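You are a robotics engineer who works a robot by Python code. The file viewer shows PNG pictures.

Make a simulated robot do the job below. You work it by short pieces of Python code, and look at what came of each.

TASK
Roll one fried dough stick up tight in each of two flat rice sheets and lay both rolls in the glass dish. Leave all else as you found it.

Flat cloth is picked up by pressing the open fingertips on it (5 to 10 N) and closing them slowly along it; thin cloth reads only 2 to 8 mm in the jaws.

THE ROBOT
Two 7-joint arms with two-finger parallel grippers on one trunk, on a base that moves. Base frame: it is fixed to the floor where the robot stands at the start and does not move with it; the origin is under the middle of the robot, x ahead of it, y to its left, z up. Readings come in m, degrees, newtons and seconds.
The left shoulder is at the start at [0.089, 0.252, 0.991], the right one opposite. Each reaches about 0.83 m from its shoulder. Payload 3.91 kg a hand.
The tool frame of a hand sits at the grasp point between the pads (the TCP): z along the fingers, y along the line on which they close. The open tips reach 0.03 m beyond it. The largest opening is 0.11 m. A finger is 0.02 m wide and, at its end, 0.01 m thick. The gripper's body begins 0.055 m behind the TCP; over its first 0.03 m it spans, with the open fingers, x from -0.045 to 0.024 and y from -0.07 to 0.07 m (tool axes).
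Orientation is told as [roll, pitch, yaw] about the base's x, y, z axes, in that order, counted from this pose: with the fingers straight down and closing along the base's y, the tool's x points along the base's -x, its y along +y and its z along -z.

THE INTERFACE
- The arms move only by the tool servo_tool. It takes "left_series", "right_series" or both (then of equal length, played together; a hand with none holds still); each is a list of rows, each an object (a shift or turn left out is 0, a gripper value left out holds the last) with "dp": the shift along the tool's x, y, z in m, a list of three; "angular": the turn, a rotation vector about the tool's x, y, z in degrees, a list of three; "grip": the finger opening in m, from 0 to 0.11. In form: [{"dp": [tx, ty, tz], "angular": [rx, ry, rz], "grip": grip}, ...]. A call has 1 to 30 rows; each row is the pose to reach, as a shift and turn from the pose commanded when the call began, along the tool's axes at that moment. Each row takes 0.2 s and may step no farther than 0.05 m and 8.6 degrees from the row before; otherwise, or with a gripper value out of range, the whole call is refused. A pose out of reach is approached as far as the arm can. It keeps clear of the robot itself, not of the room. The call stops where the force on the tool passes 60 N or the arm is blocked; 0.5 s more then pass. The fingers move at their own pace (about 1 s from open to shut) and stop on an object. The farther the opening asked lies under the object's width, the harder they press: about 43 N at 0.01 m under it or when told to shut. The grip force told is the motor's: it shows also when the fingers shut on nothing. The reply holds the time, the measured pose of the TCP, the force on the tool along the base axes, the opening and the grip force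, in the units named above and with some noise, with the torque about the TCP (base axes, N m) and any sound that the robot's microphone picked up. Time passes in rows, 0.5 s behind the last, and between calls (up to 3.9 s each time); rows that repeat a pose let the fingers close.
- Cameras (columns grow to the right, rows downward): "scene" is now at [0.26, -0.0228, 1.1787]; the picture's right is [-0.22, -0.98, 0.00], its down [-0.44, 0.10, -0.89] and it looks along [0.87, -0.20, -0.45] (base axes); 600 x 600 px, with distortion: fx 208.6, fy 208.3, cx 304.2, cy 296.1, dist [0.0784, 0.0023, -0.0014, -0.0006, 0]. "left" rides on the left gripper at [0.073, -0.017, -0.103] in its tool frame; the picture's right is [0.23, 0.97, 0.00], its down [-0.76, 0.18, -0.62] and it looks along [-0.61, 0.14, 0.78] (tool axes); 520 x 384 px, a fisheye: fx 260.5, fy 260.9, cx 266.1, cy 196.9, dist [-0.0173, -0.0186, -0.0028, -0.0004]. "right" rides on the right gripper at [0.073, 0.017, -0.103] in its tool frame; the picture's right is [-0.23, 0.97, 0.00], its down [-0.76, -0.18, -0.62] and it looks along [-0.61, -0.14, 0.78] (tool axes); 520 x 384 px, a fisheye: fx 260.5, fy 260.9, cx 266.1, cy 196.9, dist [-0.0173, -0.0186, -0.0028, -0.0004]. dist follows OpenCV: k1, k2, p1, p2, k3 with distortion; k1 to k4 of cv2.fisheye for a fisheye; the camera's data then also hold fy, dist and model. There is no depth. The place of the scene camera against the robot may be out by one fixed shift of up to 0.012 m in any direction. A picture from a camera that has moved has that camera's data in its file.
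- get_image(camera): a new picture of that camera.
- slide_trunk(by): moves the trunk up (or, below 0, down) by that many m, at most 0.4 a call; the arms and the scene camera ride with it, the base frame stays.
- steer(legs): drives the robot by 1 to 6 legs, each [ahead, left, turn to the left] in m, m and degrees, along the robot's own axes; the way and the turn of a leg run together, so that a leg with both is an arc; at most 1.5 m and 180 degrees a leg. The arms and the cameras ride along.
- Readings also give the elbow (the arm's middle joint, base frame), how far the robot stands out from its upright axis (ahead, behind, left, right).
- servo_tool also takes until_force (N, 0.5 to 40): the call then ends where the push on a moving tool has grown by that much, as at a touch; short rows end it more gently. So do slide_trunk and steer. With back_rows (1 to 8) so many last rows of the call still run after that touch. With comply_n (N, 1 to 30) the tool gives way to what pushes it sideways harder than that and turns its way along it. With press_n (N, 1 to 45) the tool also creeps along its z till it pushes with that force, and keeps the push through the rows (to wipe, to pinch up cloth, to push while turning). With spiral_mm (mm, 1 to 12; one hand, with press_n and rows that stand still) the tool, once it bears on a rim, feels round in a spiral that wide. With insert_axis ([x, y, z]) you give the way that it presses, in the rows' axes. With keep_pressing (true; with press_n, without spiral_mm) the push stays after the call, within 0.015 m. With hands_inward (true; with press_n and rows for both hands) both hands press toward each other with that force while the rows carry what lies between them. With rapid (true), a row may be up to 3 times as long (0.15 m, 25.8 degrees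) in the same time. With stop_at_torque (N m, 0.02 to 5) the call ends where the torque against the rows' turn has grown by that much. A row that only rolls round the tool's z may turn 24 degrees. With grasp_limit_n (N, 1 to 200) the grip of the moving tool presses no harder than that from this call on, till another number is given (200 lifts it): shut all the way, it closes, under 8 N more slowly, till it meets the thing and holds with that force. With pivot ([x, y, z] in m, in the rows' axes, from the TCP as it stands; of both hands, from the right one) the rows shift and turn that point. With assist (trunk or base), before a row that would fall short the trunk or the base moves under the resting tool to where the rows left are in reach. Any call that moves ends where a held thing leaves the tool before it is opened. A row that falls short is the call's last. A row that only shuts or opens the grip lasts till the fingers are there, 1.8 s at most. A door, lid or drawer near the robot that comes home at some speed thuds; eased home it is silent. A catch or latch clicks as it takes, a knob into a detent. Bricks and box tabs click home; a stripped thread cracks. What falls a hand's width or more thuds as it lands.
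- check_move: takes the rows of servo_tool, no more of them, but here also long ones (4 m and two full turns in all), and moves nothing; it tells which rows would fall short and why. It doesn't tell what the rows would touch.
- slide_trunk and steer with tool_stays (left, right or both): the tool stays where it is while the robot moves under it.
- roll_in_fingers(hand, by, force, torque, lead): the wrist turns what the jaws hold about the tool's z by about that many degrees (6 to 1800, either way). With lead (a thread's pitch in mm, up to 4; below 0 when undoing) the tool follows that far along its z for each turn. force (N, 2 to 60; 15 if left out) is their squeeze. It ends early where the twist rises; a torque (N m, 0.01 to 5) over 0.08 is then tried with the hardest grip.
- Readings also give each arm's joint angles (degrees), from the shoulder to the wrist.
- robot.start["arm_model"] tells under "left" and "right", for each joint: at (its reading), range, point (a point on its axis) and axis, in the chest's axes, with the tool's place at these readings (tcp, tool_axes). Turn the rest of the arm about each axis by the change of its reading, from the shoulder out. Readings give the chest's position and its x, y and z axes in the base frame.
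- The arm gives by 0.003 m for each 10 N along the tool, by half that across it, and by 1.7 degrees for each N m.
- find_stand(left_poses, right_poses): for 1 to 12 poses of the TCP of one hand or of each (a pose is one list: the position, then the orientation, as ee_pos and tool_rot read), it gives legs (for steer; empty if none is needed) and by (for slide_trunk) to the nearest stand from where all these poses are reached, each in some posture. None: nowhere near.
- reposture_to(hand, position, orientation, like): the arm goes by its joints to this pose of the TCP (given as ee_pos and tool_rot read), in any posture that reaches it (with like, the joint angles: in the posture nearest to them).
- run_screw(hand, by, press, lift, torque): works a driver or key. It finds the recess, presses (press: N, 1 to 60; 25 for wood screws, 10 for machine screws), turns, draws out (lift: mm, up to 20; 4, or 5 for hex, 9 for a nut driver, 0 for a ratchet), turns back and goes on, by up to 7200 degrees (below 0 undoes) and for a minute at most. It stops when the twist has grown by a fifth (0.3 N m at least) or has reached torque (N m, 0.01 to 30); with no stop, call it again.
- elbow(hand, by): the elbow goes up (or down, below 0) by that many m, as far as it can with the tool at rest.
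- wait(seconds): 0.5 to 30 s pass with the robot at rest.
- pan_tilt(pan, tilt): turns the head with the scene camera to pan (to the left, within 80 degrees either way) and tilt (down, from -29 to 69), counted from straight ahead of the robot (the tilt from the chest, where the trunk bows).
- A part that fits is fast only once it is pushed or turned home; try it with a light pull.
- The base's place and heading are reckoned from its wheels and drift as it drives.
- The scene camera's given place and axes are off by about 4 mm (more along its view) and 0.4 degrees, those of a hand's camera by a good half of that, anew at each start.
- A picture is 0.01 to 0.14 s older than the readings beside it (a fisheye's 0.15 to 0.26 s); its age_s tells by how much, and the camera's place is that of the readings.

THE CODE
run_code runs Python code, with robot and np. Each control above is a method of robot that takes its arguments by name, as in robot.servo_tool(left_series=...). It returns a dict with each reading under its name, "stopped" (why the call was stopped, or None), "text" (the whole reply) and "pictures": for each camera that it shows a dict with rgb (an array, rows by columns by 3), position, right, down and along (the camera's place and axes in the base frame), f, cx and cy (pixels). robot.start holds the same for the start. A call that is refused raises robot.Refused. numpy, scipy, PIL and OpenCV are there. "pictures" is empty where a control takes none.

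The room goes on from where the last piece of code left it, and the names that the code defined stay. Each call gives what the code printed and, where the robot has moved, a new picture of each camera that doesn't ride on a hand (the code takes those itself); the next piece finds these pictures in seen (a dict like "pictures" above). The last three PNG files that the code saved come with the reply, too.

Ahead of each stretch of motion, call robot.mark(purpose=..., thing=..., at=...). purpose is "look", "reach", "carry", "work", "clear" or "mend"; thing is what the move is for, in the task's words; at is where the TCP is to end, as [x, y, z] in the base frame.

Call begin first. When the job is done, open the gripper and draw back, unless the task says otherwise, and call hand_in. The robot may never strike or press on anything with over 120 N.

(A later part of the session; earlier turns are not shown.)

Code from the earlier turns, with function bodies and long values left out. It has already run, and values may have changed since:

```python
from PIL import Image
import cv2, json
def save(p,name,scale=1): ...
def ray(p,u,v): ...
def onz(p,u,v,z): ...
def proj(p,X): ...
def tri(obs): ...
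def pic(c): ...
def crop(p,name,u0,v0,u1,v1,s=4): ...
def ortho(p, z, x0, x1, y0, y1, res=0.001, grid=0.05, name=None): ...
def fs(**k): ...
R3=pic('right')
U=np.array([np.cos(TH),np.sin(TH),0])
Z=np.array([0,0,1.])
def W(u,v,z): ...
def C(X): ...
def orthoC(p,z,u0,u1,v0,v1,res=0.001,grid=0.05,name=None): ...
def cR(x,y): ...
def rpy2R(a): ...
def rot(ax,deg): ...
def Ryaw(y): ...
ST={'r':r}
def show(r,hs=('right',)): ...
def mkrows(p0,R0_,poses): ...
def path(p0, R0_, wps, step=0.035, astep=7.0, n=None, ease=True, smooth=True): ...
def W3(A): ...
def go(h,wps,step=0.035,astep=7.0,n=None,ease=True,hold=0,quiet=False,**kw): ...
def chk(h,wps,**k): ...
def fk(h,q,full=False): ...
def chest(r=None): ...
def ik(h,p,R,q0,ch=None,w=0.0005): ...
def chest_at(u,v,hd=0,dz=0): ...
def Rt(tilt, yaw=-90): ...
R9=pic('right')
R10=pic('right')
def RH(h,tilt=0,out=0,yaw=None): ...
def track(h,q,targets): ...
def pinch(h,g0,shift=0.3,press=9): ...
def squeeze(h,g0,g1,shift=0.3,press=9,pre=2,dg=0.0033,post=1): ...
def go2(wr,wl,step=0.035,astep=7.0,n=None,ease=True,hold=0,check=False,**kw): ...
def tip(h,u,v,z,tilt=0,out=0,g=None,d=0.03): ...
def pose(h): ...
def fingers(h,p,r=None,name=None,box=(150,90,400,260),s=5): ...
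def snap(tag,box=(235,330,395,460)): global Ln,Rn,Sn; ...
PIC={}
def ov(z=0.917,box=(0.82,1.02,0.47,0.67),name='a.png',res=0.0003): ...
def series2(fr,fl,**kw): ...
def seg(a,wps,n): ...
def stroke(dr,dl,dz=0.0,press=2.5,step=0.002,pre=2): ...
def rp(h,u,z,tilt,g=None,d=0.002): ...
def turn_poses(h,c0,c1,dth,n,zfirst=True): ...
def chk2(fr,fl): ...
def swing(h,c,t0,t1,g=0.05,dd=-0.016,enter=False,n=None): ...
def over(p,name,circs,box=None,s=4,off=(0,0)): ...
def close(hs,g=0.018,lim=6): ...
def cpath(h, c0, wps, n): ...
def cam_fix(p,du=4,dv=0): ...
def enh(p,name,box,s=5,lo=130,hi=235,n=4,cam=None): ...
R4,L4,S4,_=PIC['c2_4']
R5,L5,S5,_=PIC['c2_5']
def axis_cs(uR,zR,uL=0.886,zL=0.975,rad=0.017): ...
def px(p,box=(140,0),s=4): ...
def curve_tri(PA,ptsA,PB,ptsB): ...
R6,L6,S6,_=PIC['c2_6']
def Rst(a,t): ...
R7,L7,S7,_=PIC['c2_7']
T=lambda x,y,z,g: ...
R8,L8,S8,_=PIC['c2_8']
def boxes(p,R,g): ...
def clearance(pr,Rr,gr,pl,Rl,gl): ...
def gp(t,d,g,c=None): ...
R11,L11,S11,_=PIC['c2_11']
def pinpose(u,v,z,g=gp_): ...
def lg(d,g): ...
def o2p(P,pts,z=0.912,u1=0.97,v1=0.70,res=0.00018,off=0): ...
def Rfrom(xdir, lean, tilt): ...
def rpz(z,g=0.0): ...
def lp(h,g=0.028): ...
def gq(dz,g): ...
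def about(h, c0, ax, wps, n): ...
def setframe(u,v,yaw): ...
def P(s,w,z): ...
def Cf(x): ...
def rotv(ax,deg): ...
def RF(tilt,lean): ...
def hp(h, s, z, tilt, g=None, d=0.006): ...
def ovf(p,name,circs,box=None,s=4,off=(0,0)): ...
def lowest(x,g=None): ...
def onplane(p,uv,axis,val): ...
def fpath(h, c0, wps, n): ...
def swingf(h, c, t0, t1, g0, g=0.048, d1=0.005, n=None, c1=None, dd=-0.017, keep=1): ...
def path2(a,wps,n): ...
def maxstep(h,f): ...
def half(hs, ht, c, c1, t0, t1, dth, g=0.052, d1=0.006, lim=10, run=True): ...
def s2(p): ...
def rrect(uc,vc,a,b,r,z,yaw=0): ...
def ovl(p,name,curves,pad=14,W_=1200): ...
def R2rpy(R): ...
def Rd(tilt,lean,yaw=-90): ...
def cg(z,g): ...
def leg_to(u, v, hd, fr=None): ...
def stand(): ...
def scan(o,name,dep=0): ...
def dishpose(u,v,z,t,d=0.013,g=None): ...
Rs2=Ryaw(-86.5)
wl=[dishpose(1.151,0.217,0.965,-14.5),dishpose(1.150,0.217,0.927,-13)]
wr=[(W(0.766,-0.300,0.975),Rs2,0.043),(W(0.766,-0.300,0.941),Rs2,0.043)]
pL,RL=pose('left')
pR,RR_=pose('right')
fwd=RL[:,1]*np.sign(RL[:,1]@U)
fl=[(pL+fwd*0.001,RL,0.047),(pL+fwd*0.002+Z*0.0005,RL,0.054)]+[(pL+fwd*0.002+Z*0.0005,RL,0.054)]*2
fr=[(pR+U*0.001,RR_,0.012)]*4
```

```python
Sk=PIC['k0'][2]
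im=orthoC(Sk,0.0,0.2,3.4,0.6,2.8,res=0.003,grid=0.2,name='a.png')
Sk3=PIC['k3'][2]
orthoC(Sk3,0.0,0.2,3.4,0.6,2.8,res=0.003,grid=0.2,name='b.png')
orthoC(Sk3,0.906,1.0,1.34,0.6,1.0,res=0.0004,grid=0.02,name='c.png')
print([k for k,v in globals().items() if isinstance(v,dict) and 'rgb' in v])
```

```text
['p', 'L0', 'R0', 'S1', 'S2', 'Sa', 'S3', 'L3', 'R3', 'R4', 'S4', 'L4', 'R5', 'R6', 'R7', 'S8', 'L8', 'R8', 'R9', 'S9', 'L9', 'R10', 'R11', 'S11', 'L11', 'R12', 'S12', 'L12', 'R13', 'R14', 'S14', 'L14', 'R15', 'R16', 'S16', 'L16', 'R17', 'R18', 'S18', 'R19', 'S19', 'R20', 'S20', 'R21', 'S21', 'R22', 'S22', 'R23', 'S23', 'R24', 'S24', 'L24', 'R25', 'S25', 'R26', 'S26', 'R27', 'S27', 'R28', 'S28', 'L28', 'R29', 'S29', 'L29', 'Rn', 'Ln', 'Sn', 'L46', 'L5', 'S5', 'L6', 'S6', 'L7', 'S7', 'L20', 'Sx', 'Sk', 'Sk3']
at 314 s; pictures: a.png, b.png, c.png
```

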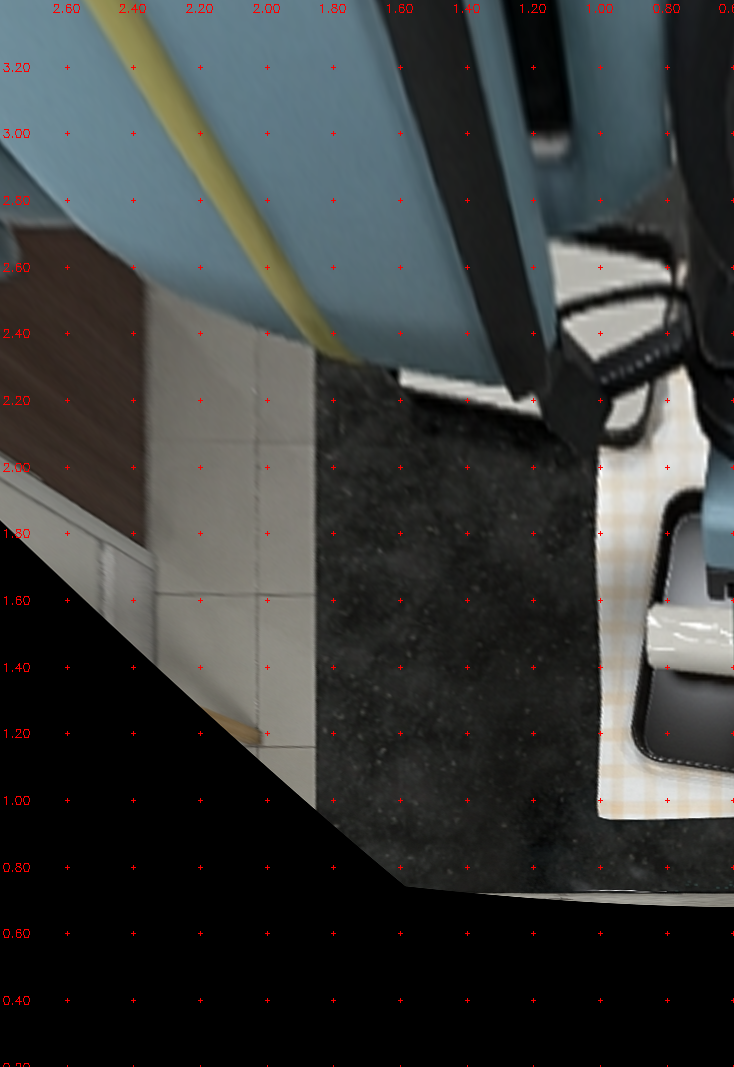

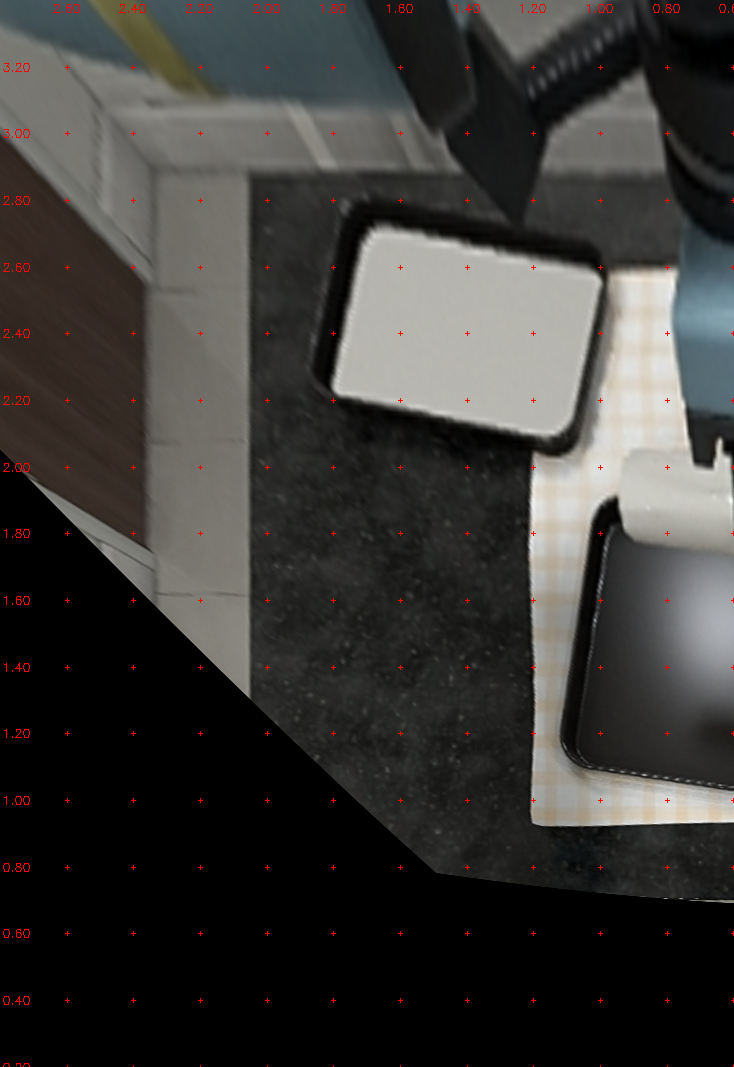

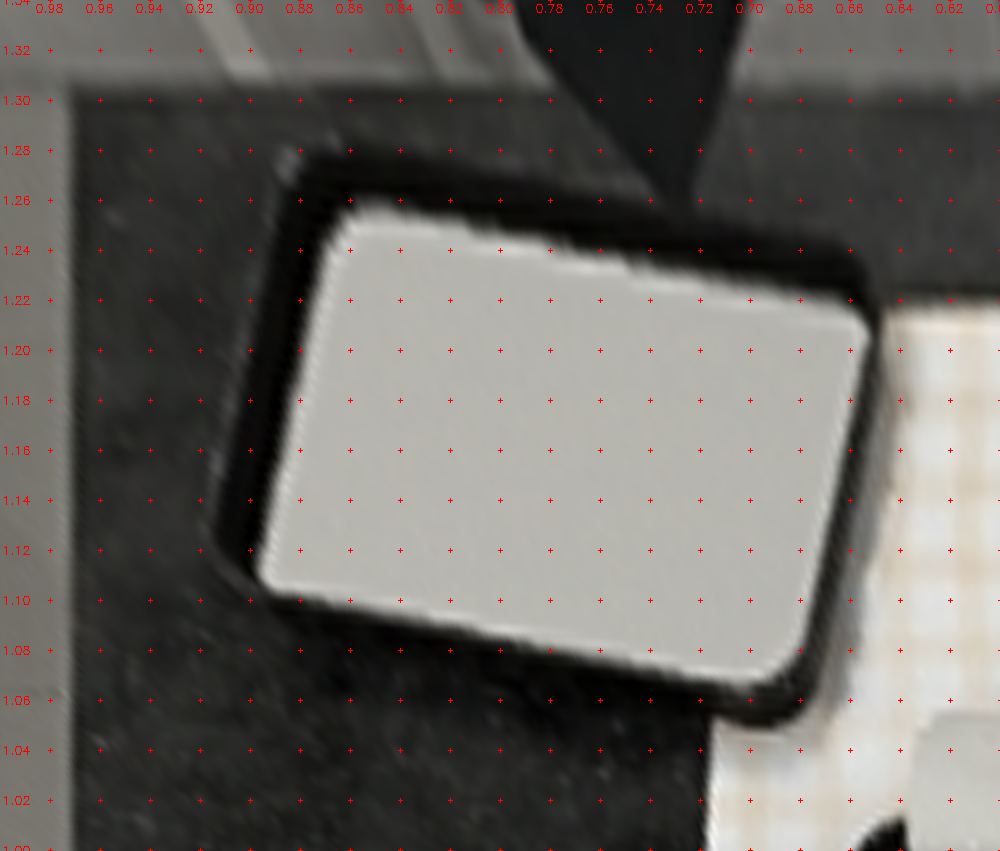

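```python
def tl(R,f=U):
    a=np.cross(Z,f);M=np.stack([a,f,-Z],1)
    # R = rot(a,tilt) rot(f,lean) rot(z,yaw) M
    Q=np.stack([a,f,Z],1);A=Q.T@R@M.T@Q
    z=R[:,2];lean=np.degrees(np.arcsin(z@a));tilt=np.degrees(np.arctan2(-(z@f),-(z@Z)))
    return round(tilt),round(lean),round(np.degrees(np.arctan2(R[:,1]@a,R[:,1]@f)))
for k,v in PIC.items():
    r_=v[3];s='%s t%.0f'%(k,r_['time'])
    for h in ('right','left'):
        R_=rpy2R(r_[h+'_tool_rot']);tip=C(np.array(r_[h+'_ee_pos'])+0.03*R_[:,2])
        s+=' | %s tip %s %s g%.4f f%.0f'%(h[0],np.round(tip,3),tl(R_),r_[h+'_finger_gap'],r_[h+'_grip_force'])
    print(s)
```

```text
30 t108 | r tip [0.855 0.515 0.945] (0, 15, 0) g0.0057 f11 | l tip [0.856 0.631 0.942] (0, -6, 0) g0.0040 f8
31 t111 | r tip [0.911 0.51  0.936] (0, 15, 0) g0.0057 f10 | l tip [0.909 0.633 0.938] (0, -6, 0) g0.0040 f8
32 t115 | r tip [0.959 0.516 0.914] (0, 15, 0) g0.0057 f10 | l tip [0.962 0.63  0.914] (0, -6, 0) g0.0041 f7
33 t117 | r tip [0.944 0.516 0.913] (0, 15, 0) g0.0057 f11 | l tip [0.941 0.627 0.909] (0, -6, 0) g0.0040 f8
34 t120 | r tip [0.899 0.532 0.945] (0, 22, 0) g0.0114 f0 | l tip [0.897 0.617 0.944] (0, -12, 0) g0.0107 f0
35 t125 | r tip [0.892 0.534 0.933] (0, 22, 0) g0.0113 f0 | l tip [0.888 0.617 0.932] (0, -12, 0) g0.0107 f0
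36 t128 | r tip [0.882 0.522 0.914] (10, 16, 0) g0.0464 f0 | l tip [0.882 0.628 0.917] (10, -7, 0) g0.0457 f0
37 t128 | r tip [0.882 0.522 0.914] (10, 16, 0) g0.0386 f7 | l tip [0.882 0.628 0.916] (10, -7, 0) g0.0385 f7
38 t132 | r tip [0.865 0.52  0.928] (-50, 16, 0) g0.0386 f8 | l tip [0.863 0.625 0.928] (-50, -7, 0) g0.0387 f6
39 t136 | r tip [0.87  0.521 0.937] (50, 16, 0) g0.0386 f7 | l tip [0.871 0.627 0.937] (50, -7, 0) g0.0383 f7
40 t140 | r tip [0.87  0.521 0.937] (50, 16, 0) g0.0386 f8 | l tip [0.863 0.626 0.951] (-35, -7, 0) g0.0471 f0
41 t143 | r tip [0.869 0.521 0.937] (50, 16, 0) g0.0386 f7 | l tip [0.872 0.626 0.93 ] (-35, -7, 0) g0.0328 f5
42 t147 | r tip [0.863 0.52  0.951] (-35, 16, 0) g0.0475 f0 | l tip [0.874 0.627 0.934] (-35, -7, 0) g0.0267 f5
43 t153 | r tip [0.871 0.521 0.932] (50, 16, 0) g0.0266 f5 | l tip [0.873 0.626 0.933] (50, -7, -1) g0.0267 f7
44 t157 | r tip [0.973 0.522 0.992] (-40, 16, 0) g0.0259 f5 | l tip [0.974 0.627 0.996] (-41, -6, -1) g0.0264 f4
45 t161 | r tip [0.904 0.521 0.926] (-52, 16, 0) g0.0258 f6 | l tip [0.903 0.627 0.93 ] (-52, -6, -1) g0.0258 f5
46 t166 | r tip [0.904 0.521 0.932] (-52, 16, 0) g0.0258 f6 | l tip [0.913 0.627 0.948] (38, -7, 0) g0.0481 f0
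47 t172 | r tip [0.912 0.522 0.946] (38, 16, 0) g0.0477 f0 | l tip [0.898 0.627 0.93 ] (38, -7, 0) g0.0385 f6
48 t175 | r tip [0.898 0.517 0.931] (12, 16, 0) g0.0367 f6 | l tip [0.898 0.627 0.93 ] (38, -7, 0) g0.0385 f5
49 t178 | r tip [0.883 0.518 0.934] (-37, 16, 0) g0.0169 f0 | l tip [0.887 0.627 0.933] (-12, -7, 0) g0.0388 f7
c2_0 t178 | r tip [0.883 0.518 0.934] (-37, 16, 0) g0.0169 f0 | l tip [0.887 0.627 0.933] (-12, -7, 0) g0.0388 f7
c2_1 t180 | r tip [0.894 0.521 0.933] (2, 16, 0) g0.0507 f0 | l tip [0.886 0.628 0.932] (-12, -7, 0) g0.0389 f6
c2_2 t183 | r tip [0.895 0.521 0.916] (3, 16, 0) g0.0405 f6 | l tip [0.886 0.627 0.933] (-12, -7, 1) g0.0391 f7
c2_3 t185 | r tip [0.889 0.52  0.968] (-34, 15, 0) g0.0396 f8 | l tip [0.888 0.627 0.973] (-48, -7, 1) g0.0390 f7
c2_4 t187 | r tip [0.899 0.522 0.972] (-34, 16, 0) g0.0618 f0 | l tip [0.888 0.627 0.973] (-47, -7, 0) g0.0390 f6
c2_5 t190 | r tip [0.913 0.52  0.977] (45, 16, -1) g0.0661 f0 | l tip [0.888 0.627 0.973] (-47, -7, 0) g0.0390 f7
c2_6 t193 | r tip [0.913 0.52  0.977] (45, 16, -1) g0.0661 f0 | l tip [0.894 0.629 0.984] (10, -7, 0) g0.0387 f5
c2_7 t196 | r tip [0.938 0.584 0.972] (47, 28, 20) g0.0357 f0 | l tip [0.893 0.629 0.984] (10, -7, 0) g0.0387 f5
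c2_8 t197 | r tip [0.918 0.628 0.936] (46, 28, 20) g0.0349 f0 | l tip [0.892 0.628 0.984] (11, -7, 0) g0.0390 f6
c2_9 t201 | r tip [0.882 0.554 0.971] (-15, 37, -13) g0.0497 f0 | l tip [0.894 0.627 0.986] (10, -7, 0) g0.0389 f5
c2_10 t203 | r tip [0.882 0.574 0.949] (-15, 37, -13) g0.0369 f8 | l tip [0.894 0.627 0.986] (10, -7, 0) g0.0389 f6
c2_11 t204 | r tip [0.883 0.573 0.949] (-15, 37, -13) g0.0242 f0 | l tip [0.894 0.627 0.986] (10, -7, 0) g0.0527 f0
c2_12 t206 | r tip [0.866 0.603 0.948] (0, 34, -6) g0.0956 f0 | l tip [0.899 0.647 0.95 ] (12, -21, -10) g0.0527 f0
c2_13 t208 | r tip [0.861 0.556 0.954] (-7, 25, -8) g0.0663 f0 | l tip [0.937 0.626 0.936] (21, -7, -34) g0.0286 f0
c2_14 t208 | r tip [0.861 0.556 0.954] (-7, 25, -8) g0.0663 f0 | l tip [0.937 0.626 0.936] (21, -7, -34) g0.0286 f0
c2_15 t216 | r tip [0.869 0.552 0.938] (-9, 24, -13) g0.0004 f0 | l tip [0.937 0.611 0.909] (13, -5, -35) g0.0286 f0
c2_16 t220 | r tip [0.871 0.553 0.937] (-9, 23, -13) g0.0005 f0 | l tip [0.963 0.603 0.908] (-2, -5, -33) g0.0287 f0
c2_17 t222 | r tip [0.851 0.552 0.93 ] (-10, 24, -12) g0.0004 f0 | l tip [0.963 0.603 0.908] (-2, -5, -33) g0.0282 f0
c2_18 t225 | r tip [0.885 0.578 0.916] (-14, 32, -22) g0.0430 f0 | l tip [0.964 0.603 0.908] (-2, -5, -34) g0.0281 f0
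c2_19 t228 | r tip [0.86  0.581 0.946] (-45, 24, -16) g0.0386 f7 | l tip [0.964 0.604 0.907] (-2, -5, -33) g0.0281 f0
c2_20 t231 | r tip [0.86  0.56  0.948] (-41, 30, -6) g0.0386 f8 | l tip [0.883 0.618 0.978] (46, -8, -6) g0.0501 f0
c2_21 t235 | r tip [0.859 0.562 0.949] (-41, 31, -6) g0.0385 f8 | l tip [0.852 0.614 0.954] (46, -8, -6) g0.0274 f8
c2_22 t239 | r tip [0.865 0.521 0.973] (43, 25, -6) g0.0499 f0 | l tip [0.852 0.614 0.953] (46, -7, -6) g0.0259 f11
c2_23 t242 | r tip [0.843 0.537 0.949] (43, 25, -6) g0.0274 f9 | l tip [0.853 0.614 0.953] (46, -7, -6) g0.0259 f11
c2_24 t244 | r tip [0.811 0.543 0.926] (44, 25, -6) g0.0276 f10 | l tip [0.819 0.618 0.929] (47, -8, -6) g0.0259 f10
c2_25 t249 | r tip [0.821 0.538 0.928] (-33, 18, -6) g0.0389 f8 | l tip [0.82  0.62  0.929] (47, -8, -6) g0.0259 f10
c2_26 t253 | r tip [0.822 0.538 0.928] (-34, 17, -6) g0.0388 f8 | l tip [0.83  0.618 0.93 ] (-31, -15, -6) g0.0383 f11
c2_27 t256 | r tip [0.828 0.537 0.93 ] (38, 25, -6) g0.0384 f6 | l tip [0.837 0.615 0.927] (41, -8, -7) g0.0381 f9
c2_28 t261 | r tip [0.833 0.539 0.928] (-37, 18, -6) g0.0361 f10 | l tip [0.838 0.616 0.926] (41, -8, -6) g0.0377 f8
c2_29 t266 | r tip [0.836 0.539 0.935] (43, 25, -6) g0.0339 f8 | l tip [0.853 0.616 0.932] (-36, -16, -6) g0.0372 f9
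c2_30 t271 | r tip [0.851 0.537 0.93 ] (-38, 18, -5) g0.0407 f6 | l tip [0.852 0.616 0.933] (45, -8, -5) g0.0269 f12
c2_31 t274 | r tip [0.86  0.536 0.923] (23, 24, -5) g0.0360 f10 | l tip [0.873 0.629 0.975] (11, -11, -7) g0.0563 f0
c2_32 t277 | r tip [0.825 0.403 1.011] (0, 0, 17) g0.0445 f0 | l tip [0.86  0.576 0.963] (0, 0, -6) g0.0581 f0
k0 t277 | r tip [0.825 0.403 1.011] (0, 0, 17) g0.0445 f0 | l tip [0.86  0.576 0.963] (0, 0, -6) g0.0581 f0
k1 t281 | r tip [0.825 0.403 1.011] (0, 0, 17) g0.0445 f0 | l tip [0.865 0.579 0.91 ] (0, 0, -6) g0.0402 f9
k2 t283 | r tip [0.824 0.403 1.01 ] (0, 0, 17) g0.0445 f0 | l tip [0.878 0.6   1.014] (0, 0, -6) g0.0402 f10
k3 t288 | r tip [0.826 0.306 1.011] (0, -1, 15) g0.0445 f0 | l tip [0.884 0.503 1.013] (0, 0, -8) g0.0402 f9
k4 t306 | r tip [ 0.81  -0.221  1.011] (0, -1, 15) g0.0445 f0 | l tip [ 0.871 -0.025  1.014] (0, 0, -9) g0.0402 f9
k5 t310 | r tip [ 0.764 -0.297  0.97 ] (0, 0, 4) g0.0434 f0 | l tip [1.156 0.22  0.984] (-16, -1, -4) g0.0399 f8
k6 t313 | r tip [ 0.765 -0.302  0.911] (0, 0, 3) g0.0433 f0 | l tip [1.153 0.217 0.914] (-13, -1, -3) g0.0399 f8
k7 t314 | r tip [ 0.766 -0.301  0.912] (0, 0, 3) g0.0312 f4 | l tip [1.156 0.218 0.913] (-13, -1, -3) g0.0538 f0
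at 314 s; pictures: none, as the robot has not moved
```

```python
def RB(ah,le,z):
    u,v,hd=stand();c_,s_=np.cos(np.radians(hd)),np.sin(np.radians(hd))
    return W(u+c_*ah-s_*le,v+s_*ah+c_*le,z)
hd=stand()[2]
setframe(0.8,0.0,hd-6.5)
pL,RL=pose('left');pR,RR_=pose('right')
up=Z*np.cos(np.radians(10))-U*np.sin(np.radians(10))
wl=[(pL+up*0.03,RL,0.054),(pL+up*0.07,RL,0.054),(pL+W(-0.09,-0.01,0.105),Rd(-9,0),0.054),(RB(0.41,0.16,1.04),RF(0,-6),0.044)]
wr=[(pR+Z*0.002,RR_),(pR+Z*0.04,RR_),(RB(0.43,-0.17,1.04),RF(0,0))]
n=20
fl=path(pL,RL,wl[:2],n=5,ease=False,step=0.015)
fl=[(pL+up*0.008,RL,0.054),(pL+up*0.022,RL,0.054),(pL+up*0.042,RL,0.054),(pL+up*0.068,RL,0.054)]
fl+=path(fl[-1][0],RL,wl[2:],n=13,ease=True)
fr=[(pR,RR_),(pR+Z*0.002,RR_)];fr+=path(fr[-1][0],RR_,wr[1:],n=15)
print(maxstep('left',fl),maxstep('right',fr));chk2(fr,fl)
robot.mark(purpose='carry',thing='second fried dough stick',at=fr[-1][0].tolist())
r=series2(fr,fl)
snap('k8',box=(140,240,290,340))
```

```text
[0.036 1.72 ] [0.015 1.476]
every row is in reach
t 318.4 stop=None
 right uvz [ 0.8093 -0.1998  1.0386] rot [0.4, 0.0, -87.3] F(uvz) [-0.2  0.2 -0.3] T [ 0.05 -0.01  0.03] gap 0.0273 gf 7.5 q [149.6, 41.1, -107.0, 117.0, -67.6, 83.7, -12.3]
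 left uvz [0.8024 0.1307 1.0383] rot [0.3, -5.6, -87.0] F(uvz) [-0.   0.8 -0.5] T [0.   0.01 0.01] gap 0.0454 gf 0.0 q [142.2, 46.0, -96.8, 121.8, 111.3, -84.9, -21.6]
  | left joints allow a turn about the tool's z of: [150.0, -200.0]
  | right joints allow a turn about the tool's z of: [190.0, -160.0]
  | stops so far: 1
at 318 s; pictures: scene, a.png, b.png, c.png
```

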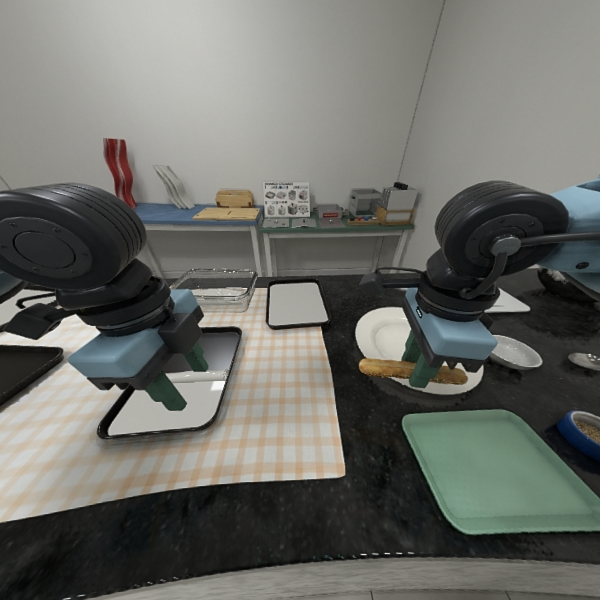

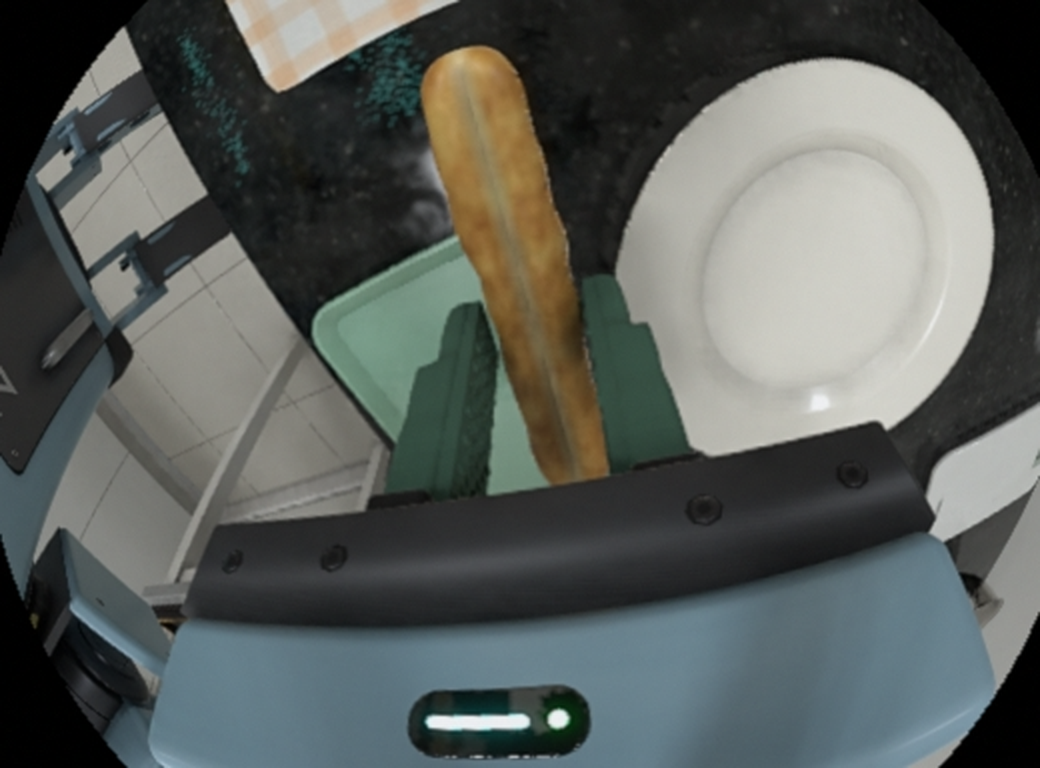

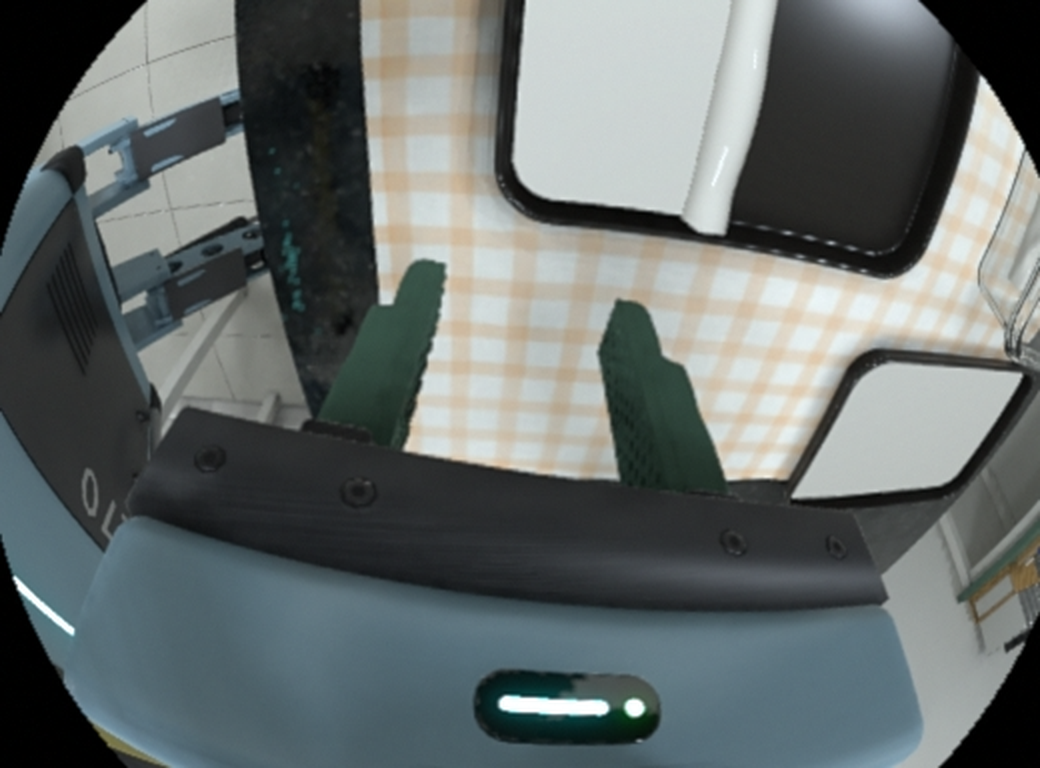

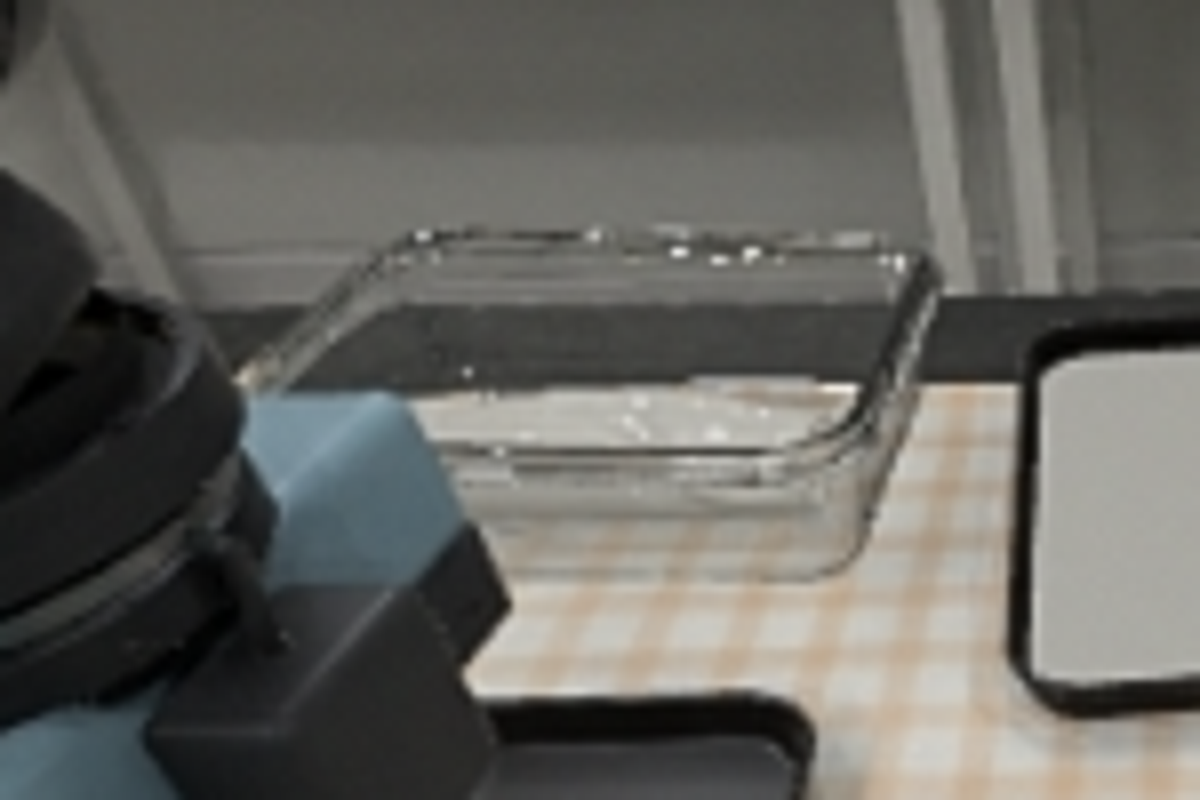

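```python
crop(Sn,'a.png',345,330,485,410,9)
pR,RR_=pose('right')
for nm,pp,uv in [('scene left end',Sn,(359.5,365.5)),('scene right end',Sn,(467.5,378))]:
    o,d=(pp['position'],ray(pp,*uv)) if np.ndim(ray(pp,*uv))==1 else ray(pp,*uv)
    t=((pR-o)@RR_[:,1])/(d@RR_[:,1]);X=o+t*d;print(nm,np.round(RR_.T@(X-pR),4))
print(ST['r']['right_finger_gap'])
r2=robot.get_image(camera='right');print({k:v for k,v in r2.items() if 'right_f' in k or 'grip' in k or k=='time'})
```

```text
scene left end [ 0.0776 -0.      0.0321]
scene right end [-0.0794 -0.      0.0313]
0.0273
{}
at 318 s; pictures: a.png
```

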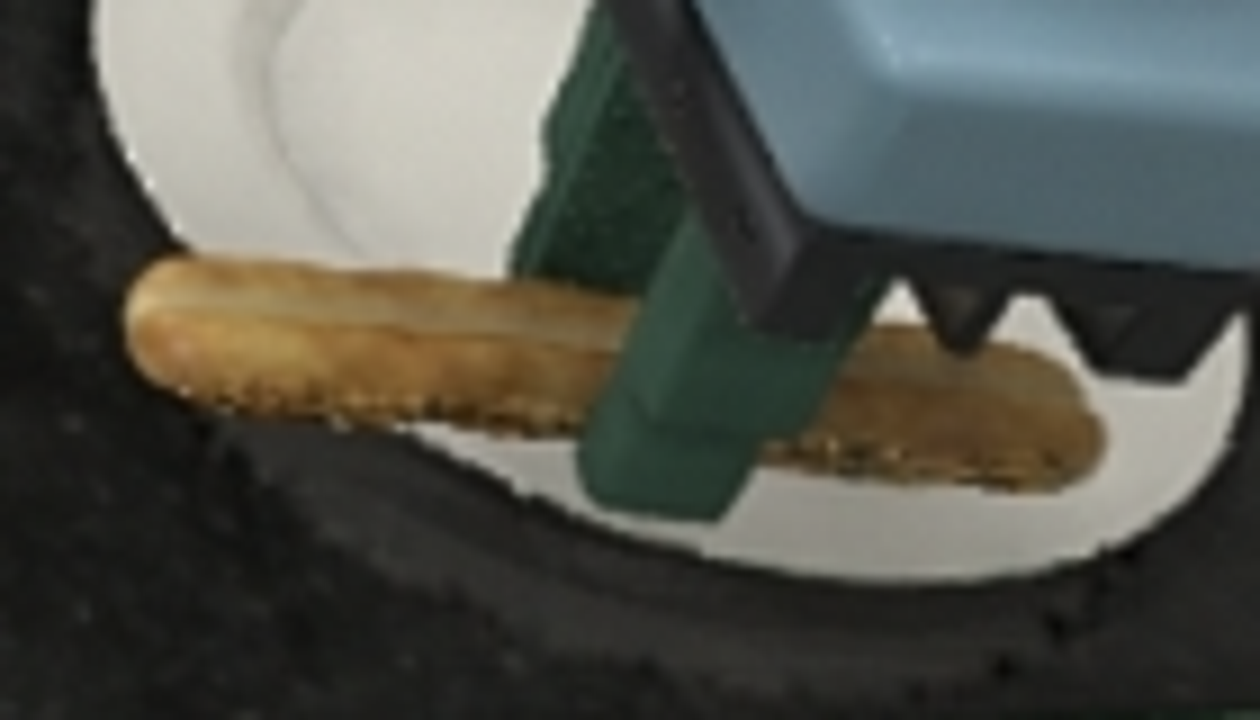

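```python
def mont(ps,name,s=1,cols=3):
    ims=[cv2.resize(np.asarray(p['rgb']).astype(np.uint8),None,fx=s,fy=s) for p in ps]
    h=max(i.shape[0] for i in ims);w=max(i.shape[1] for i in ims)
    rows_=int(np.ceil(len(ims)/cols));M=np.zeros((h*rows_,w*cols,3),np.uint8)
    for k,i in enumerate(ims): M[(k//cols)*h:(k//cols)*h+i.shape[0],(k%cols)*w:(k%cols)*w+i.shape[1]]=i
    Image.fromarray(M).save(name)
mont([R3,R4,R5,R6,R7,R8,R9,R10,R11],'a.png')
mont([PIC[k][0] for k in ('k5','k6','k7','k8')]+[r2 if 'rgb' in r2 else pic('right')],'b.png')
```

```text
at 318 s; pictures: a.png, b.png
```

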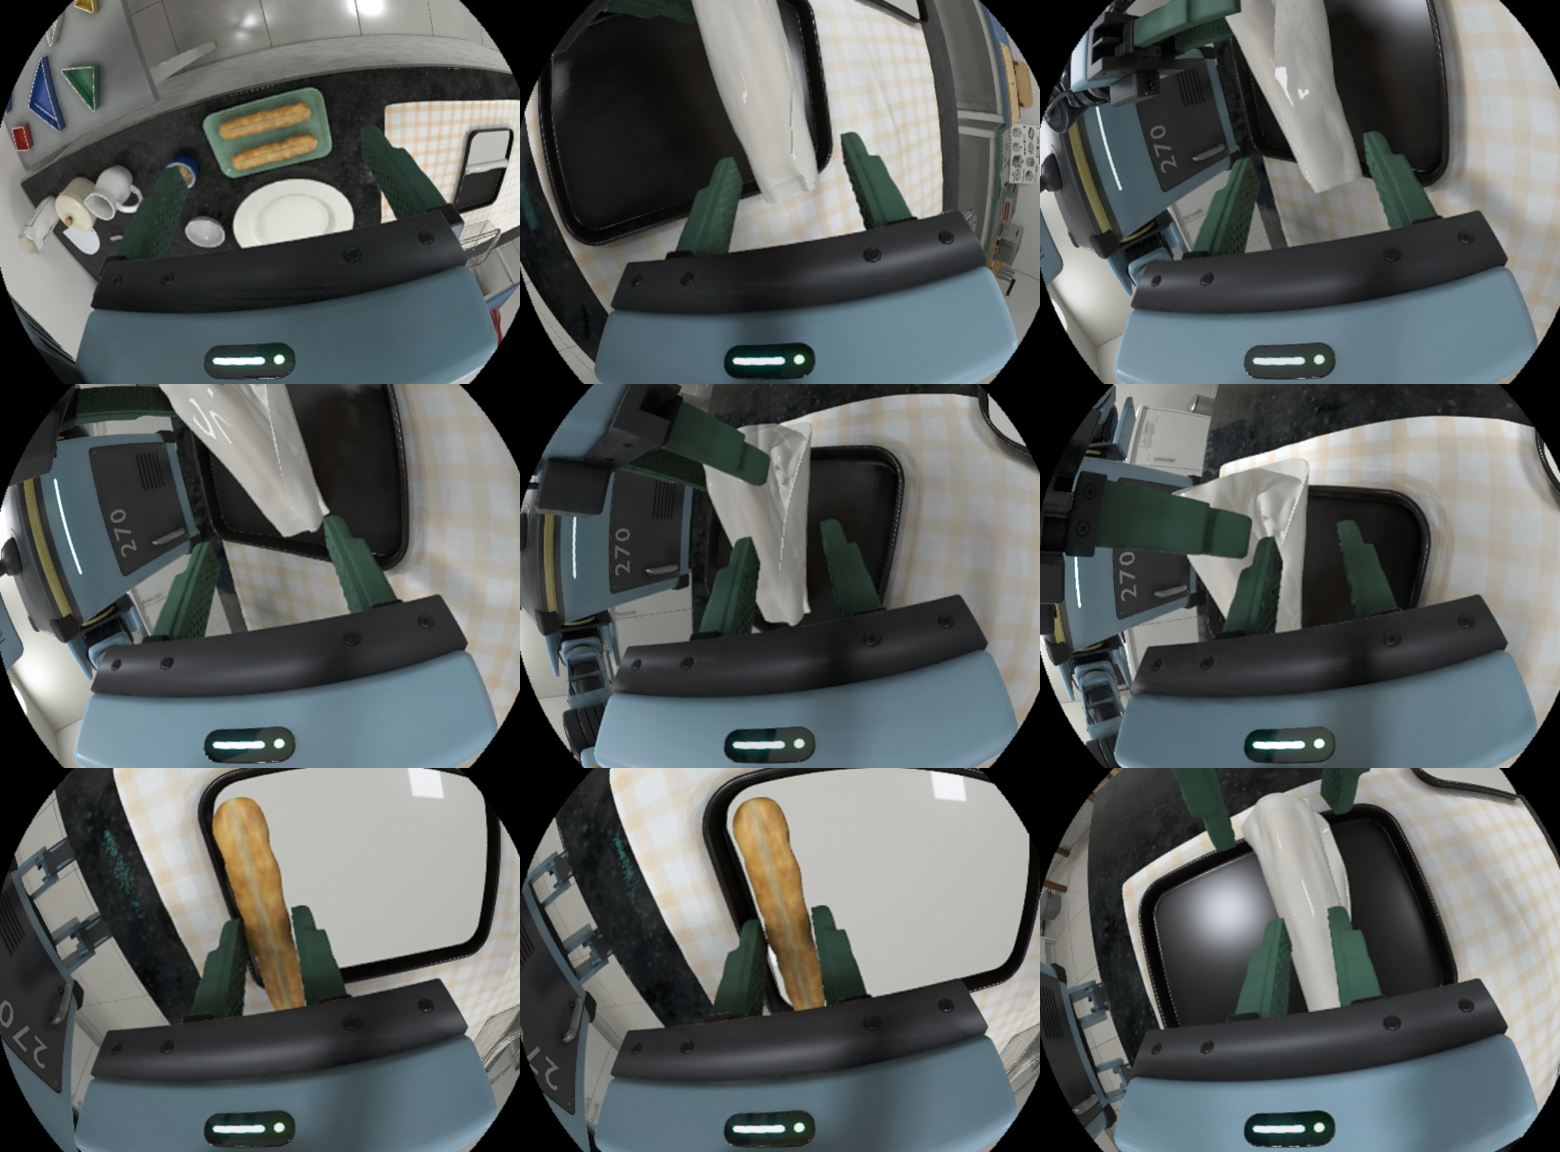

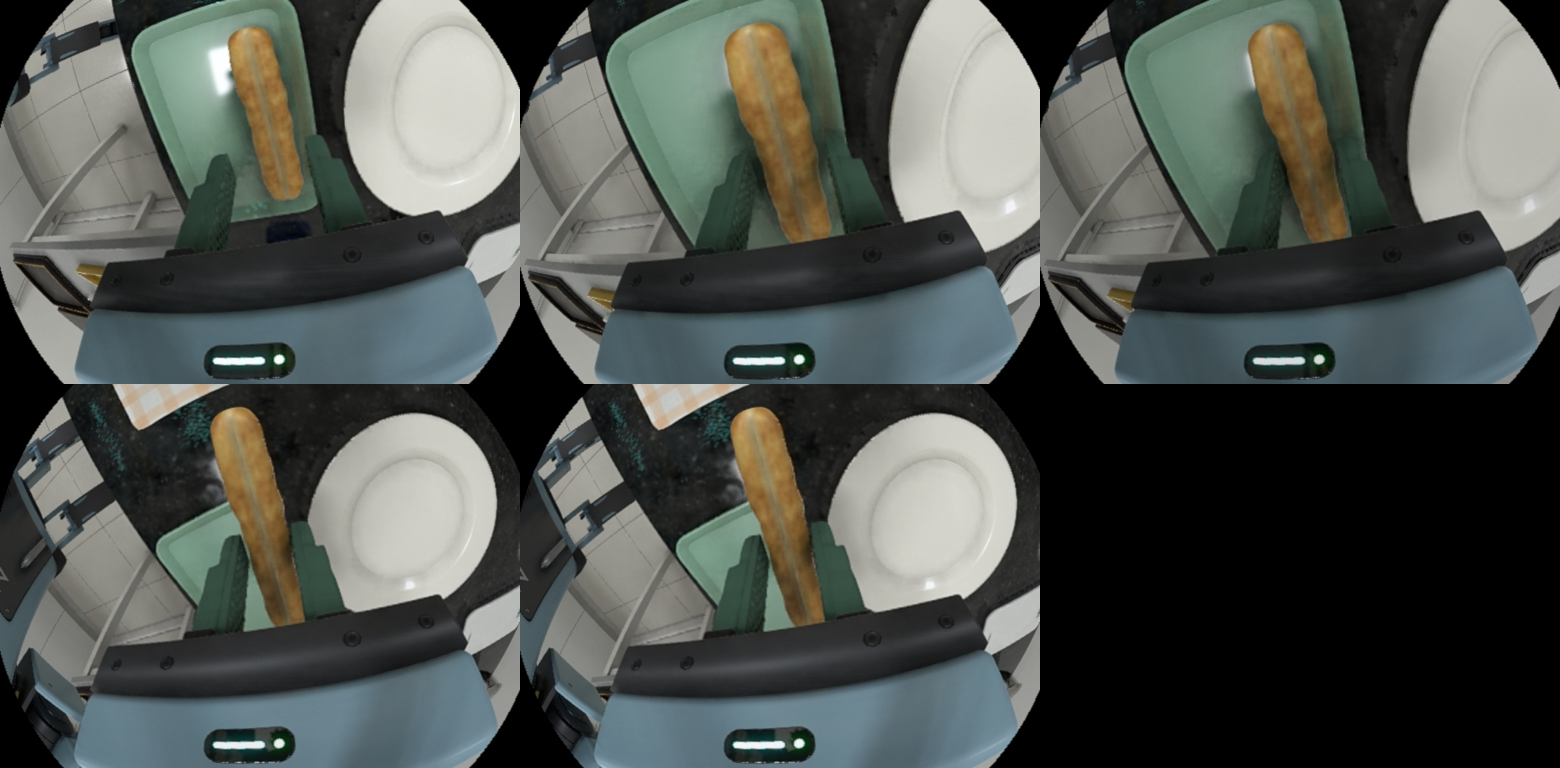

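```python
qR=np.array(PIC['c2_27'][3]['right_joint angles']);qL=np.array(PIC['c2_27'][3]['left_joint angles'])
for lat in (-0.04,0.0,0.04):
  for ah in (0.44,0.48,0.52,0.56):
    setframe(ah,lat,-6.5);out=[]
    for h,q0 in (('right',qR),('left',qL)):
        for t in (47,-37):
            p_,R_,_=hp(h,0,0.935,t,0.04,0.008);q,e,ea=ik(h,p_,R_,q0,ch=chest_at(0,0,0));out.append('%s%d e%.3f q4 %.0f q6 %.0f'%(h[0],t,e,q[3],q[5]))
    print(lat,ah,out)
```

```text
-0.04 0.44 ['r47 e0.000 q4 85 q6 85', 'r-37 e0.000 q4 141 q6 78', 'l47 e0.000 q4 61 q6 -106', 'l-37 e0.000 q4 130 q6 -85']
-0.04 0.48 ['r47 e0.000 q4 72 q6 91', 'r-37 e0.000 q4 134 q6 72', 'l47 e0.000 q4 42 q6 -113', 'l-37 e0.000 q4 123 q6 -80']
-0.04 0.52 ['r47 e0.000 q4 56 q6 98', 'r-37 e0.000 q4 126 q6 67', 'l47 e0.009 q4 22 q6 -114', 'l-37 e0.000 q4 116 q6 -75']
-0.04 0.56 ['r47 e0.000 q4 31 q6 109', 'r-37 e0.000 q4 118 q6 62', 'l47 e0.030 q4 15 q6 -114', 'l-37 e0.000 q4 108 q6 -69']
0.0 0.44 ['r47 e0.000 q4 82 q6 82', 'r-37 e0.000 q4 138 q6 80', 'l47 e0.000 q4 67 q6 -106', 'l-37 e0.000 q4 135 q6 -84']
0.0 0.48 ['r47 e0.000 q4 69 q6 89', 'r-37 e0.000 q4 131 q6 75', 'l47 e0.000 q4 50 q6 -113', 'l-37 e0.000 q4 127 q6 -79']
0.0 0.52 ['r47 e0.000 q4 53 q6 97', 'r-37 e0.000 q4 123 q6 69', 'l47 e0.004 q4 28 q6 -114', 'l-37 e0.000 q4 120 q6 -74']
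0.0 0.56 ['r47 e0.000 q4 23 q6 110', 'r-37 e0.000 q4 115 q6 64', 'l47 e0.023 q4 20 q6 -114', 'l-37 e0.000 q4 111 q6 -69']
0.04 0.44 ['r47 e0.000 q4 79 q6 81', 'r-37 e0.000 q4 133 q6 82', 'l47 e0.000 q4 71 q6 -107', 'l-37 e0.000 q4 138 q6 -82']
0.04 0.48 ['r47 e0.000 q4 66 q6 88', 'r-37 e0.000 q4 126 q6 76', 'l47 e0.000 q4 55 q6 -113', 'l-37 e0.000 q4 131 q6 -77']
0.04 0.52 ['r47 e0.000 q4 48 q6 97', 'r-37 e0.000 q4 119 q6 70', 'l47 e0.001 q4 32 q6 -114', 'l-37 e0.000 q4 123 q6 -72']
0.04 0.56 ['r47 e0.003 q4 11 q6 113', 'r-37 e0.000 q4 111 q6 65', 'l47 e0.019 q4 24 q6 -114', 'l-37 e0.000 q4 114 q6 -67']
at 318 s; pictures: none, as the robot has not moved
```

```python
s0=stand();s1=(0.265,0.93,-2.8);s2=(0.68,1.37,-88);s3=(1.195,1.35,-95)
Ls=[leg_to(*s1,fr=s0),leg_to(*s2,fr=s1),leg_to(*s3,fr=s2)];print(Ls)
robot.mark(purpose='carry',thing='second fried dough stick (to the second rice sheet)',at=W(0.988,0.936,1.04).tolist())
r=robot.steer(legs=Ls);ST['r']=r;show(r,('right','left'));print(stand())
snap('m0',box=(220,270,380,420))
```

```text
[[-0.1681, 0.9315, 0.0], [-0.0241, 0.6639, -85.2], [0.0065, 0.5157, -7.0]]
t 337.1 stop=None
 right uvz [0.9695 0.9045 1.038 ] rot [0.2, -0.2, 177.6] F(uvz) [-0.7 -0.   0.6] T [ 0.01 -0.    0.03] gap 0.0273 gf 7.3 q [149.7, 41.1, -107.0, 117.0, -67.6, 83.7, -12.3]
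 left uvz [1.3009 0.8793 1.0393] rot [0.3, -5.7, 177.9] F(uvz) [0.  0.2 0.3] T [ 0.    0.01 -0.01] gap 0.0449 gf 0.0 q [142.2, 46.0, -96.8, 121.6, 111.3, -85.0, -21.7]
  | stops so far: 1
  | cut short: leg 2
(np.float64(1.1935), np.float64(1.3059), np.float64(-97.9))
at 337 s; pictures: scene, a.png, b.png, c.png
```

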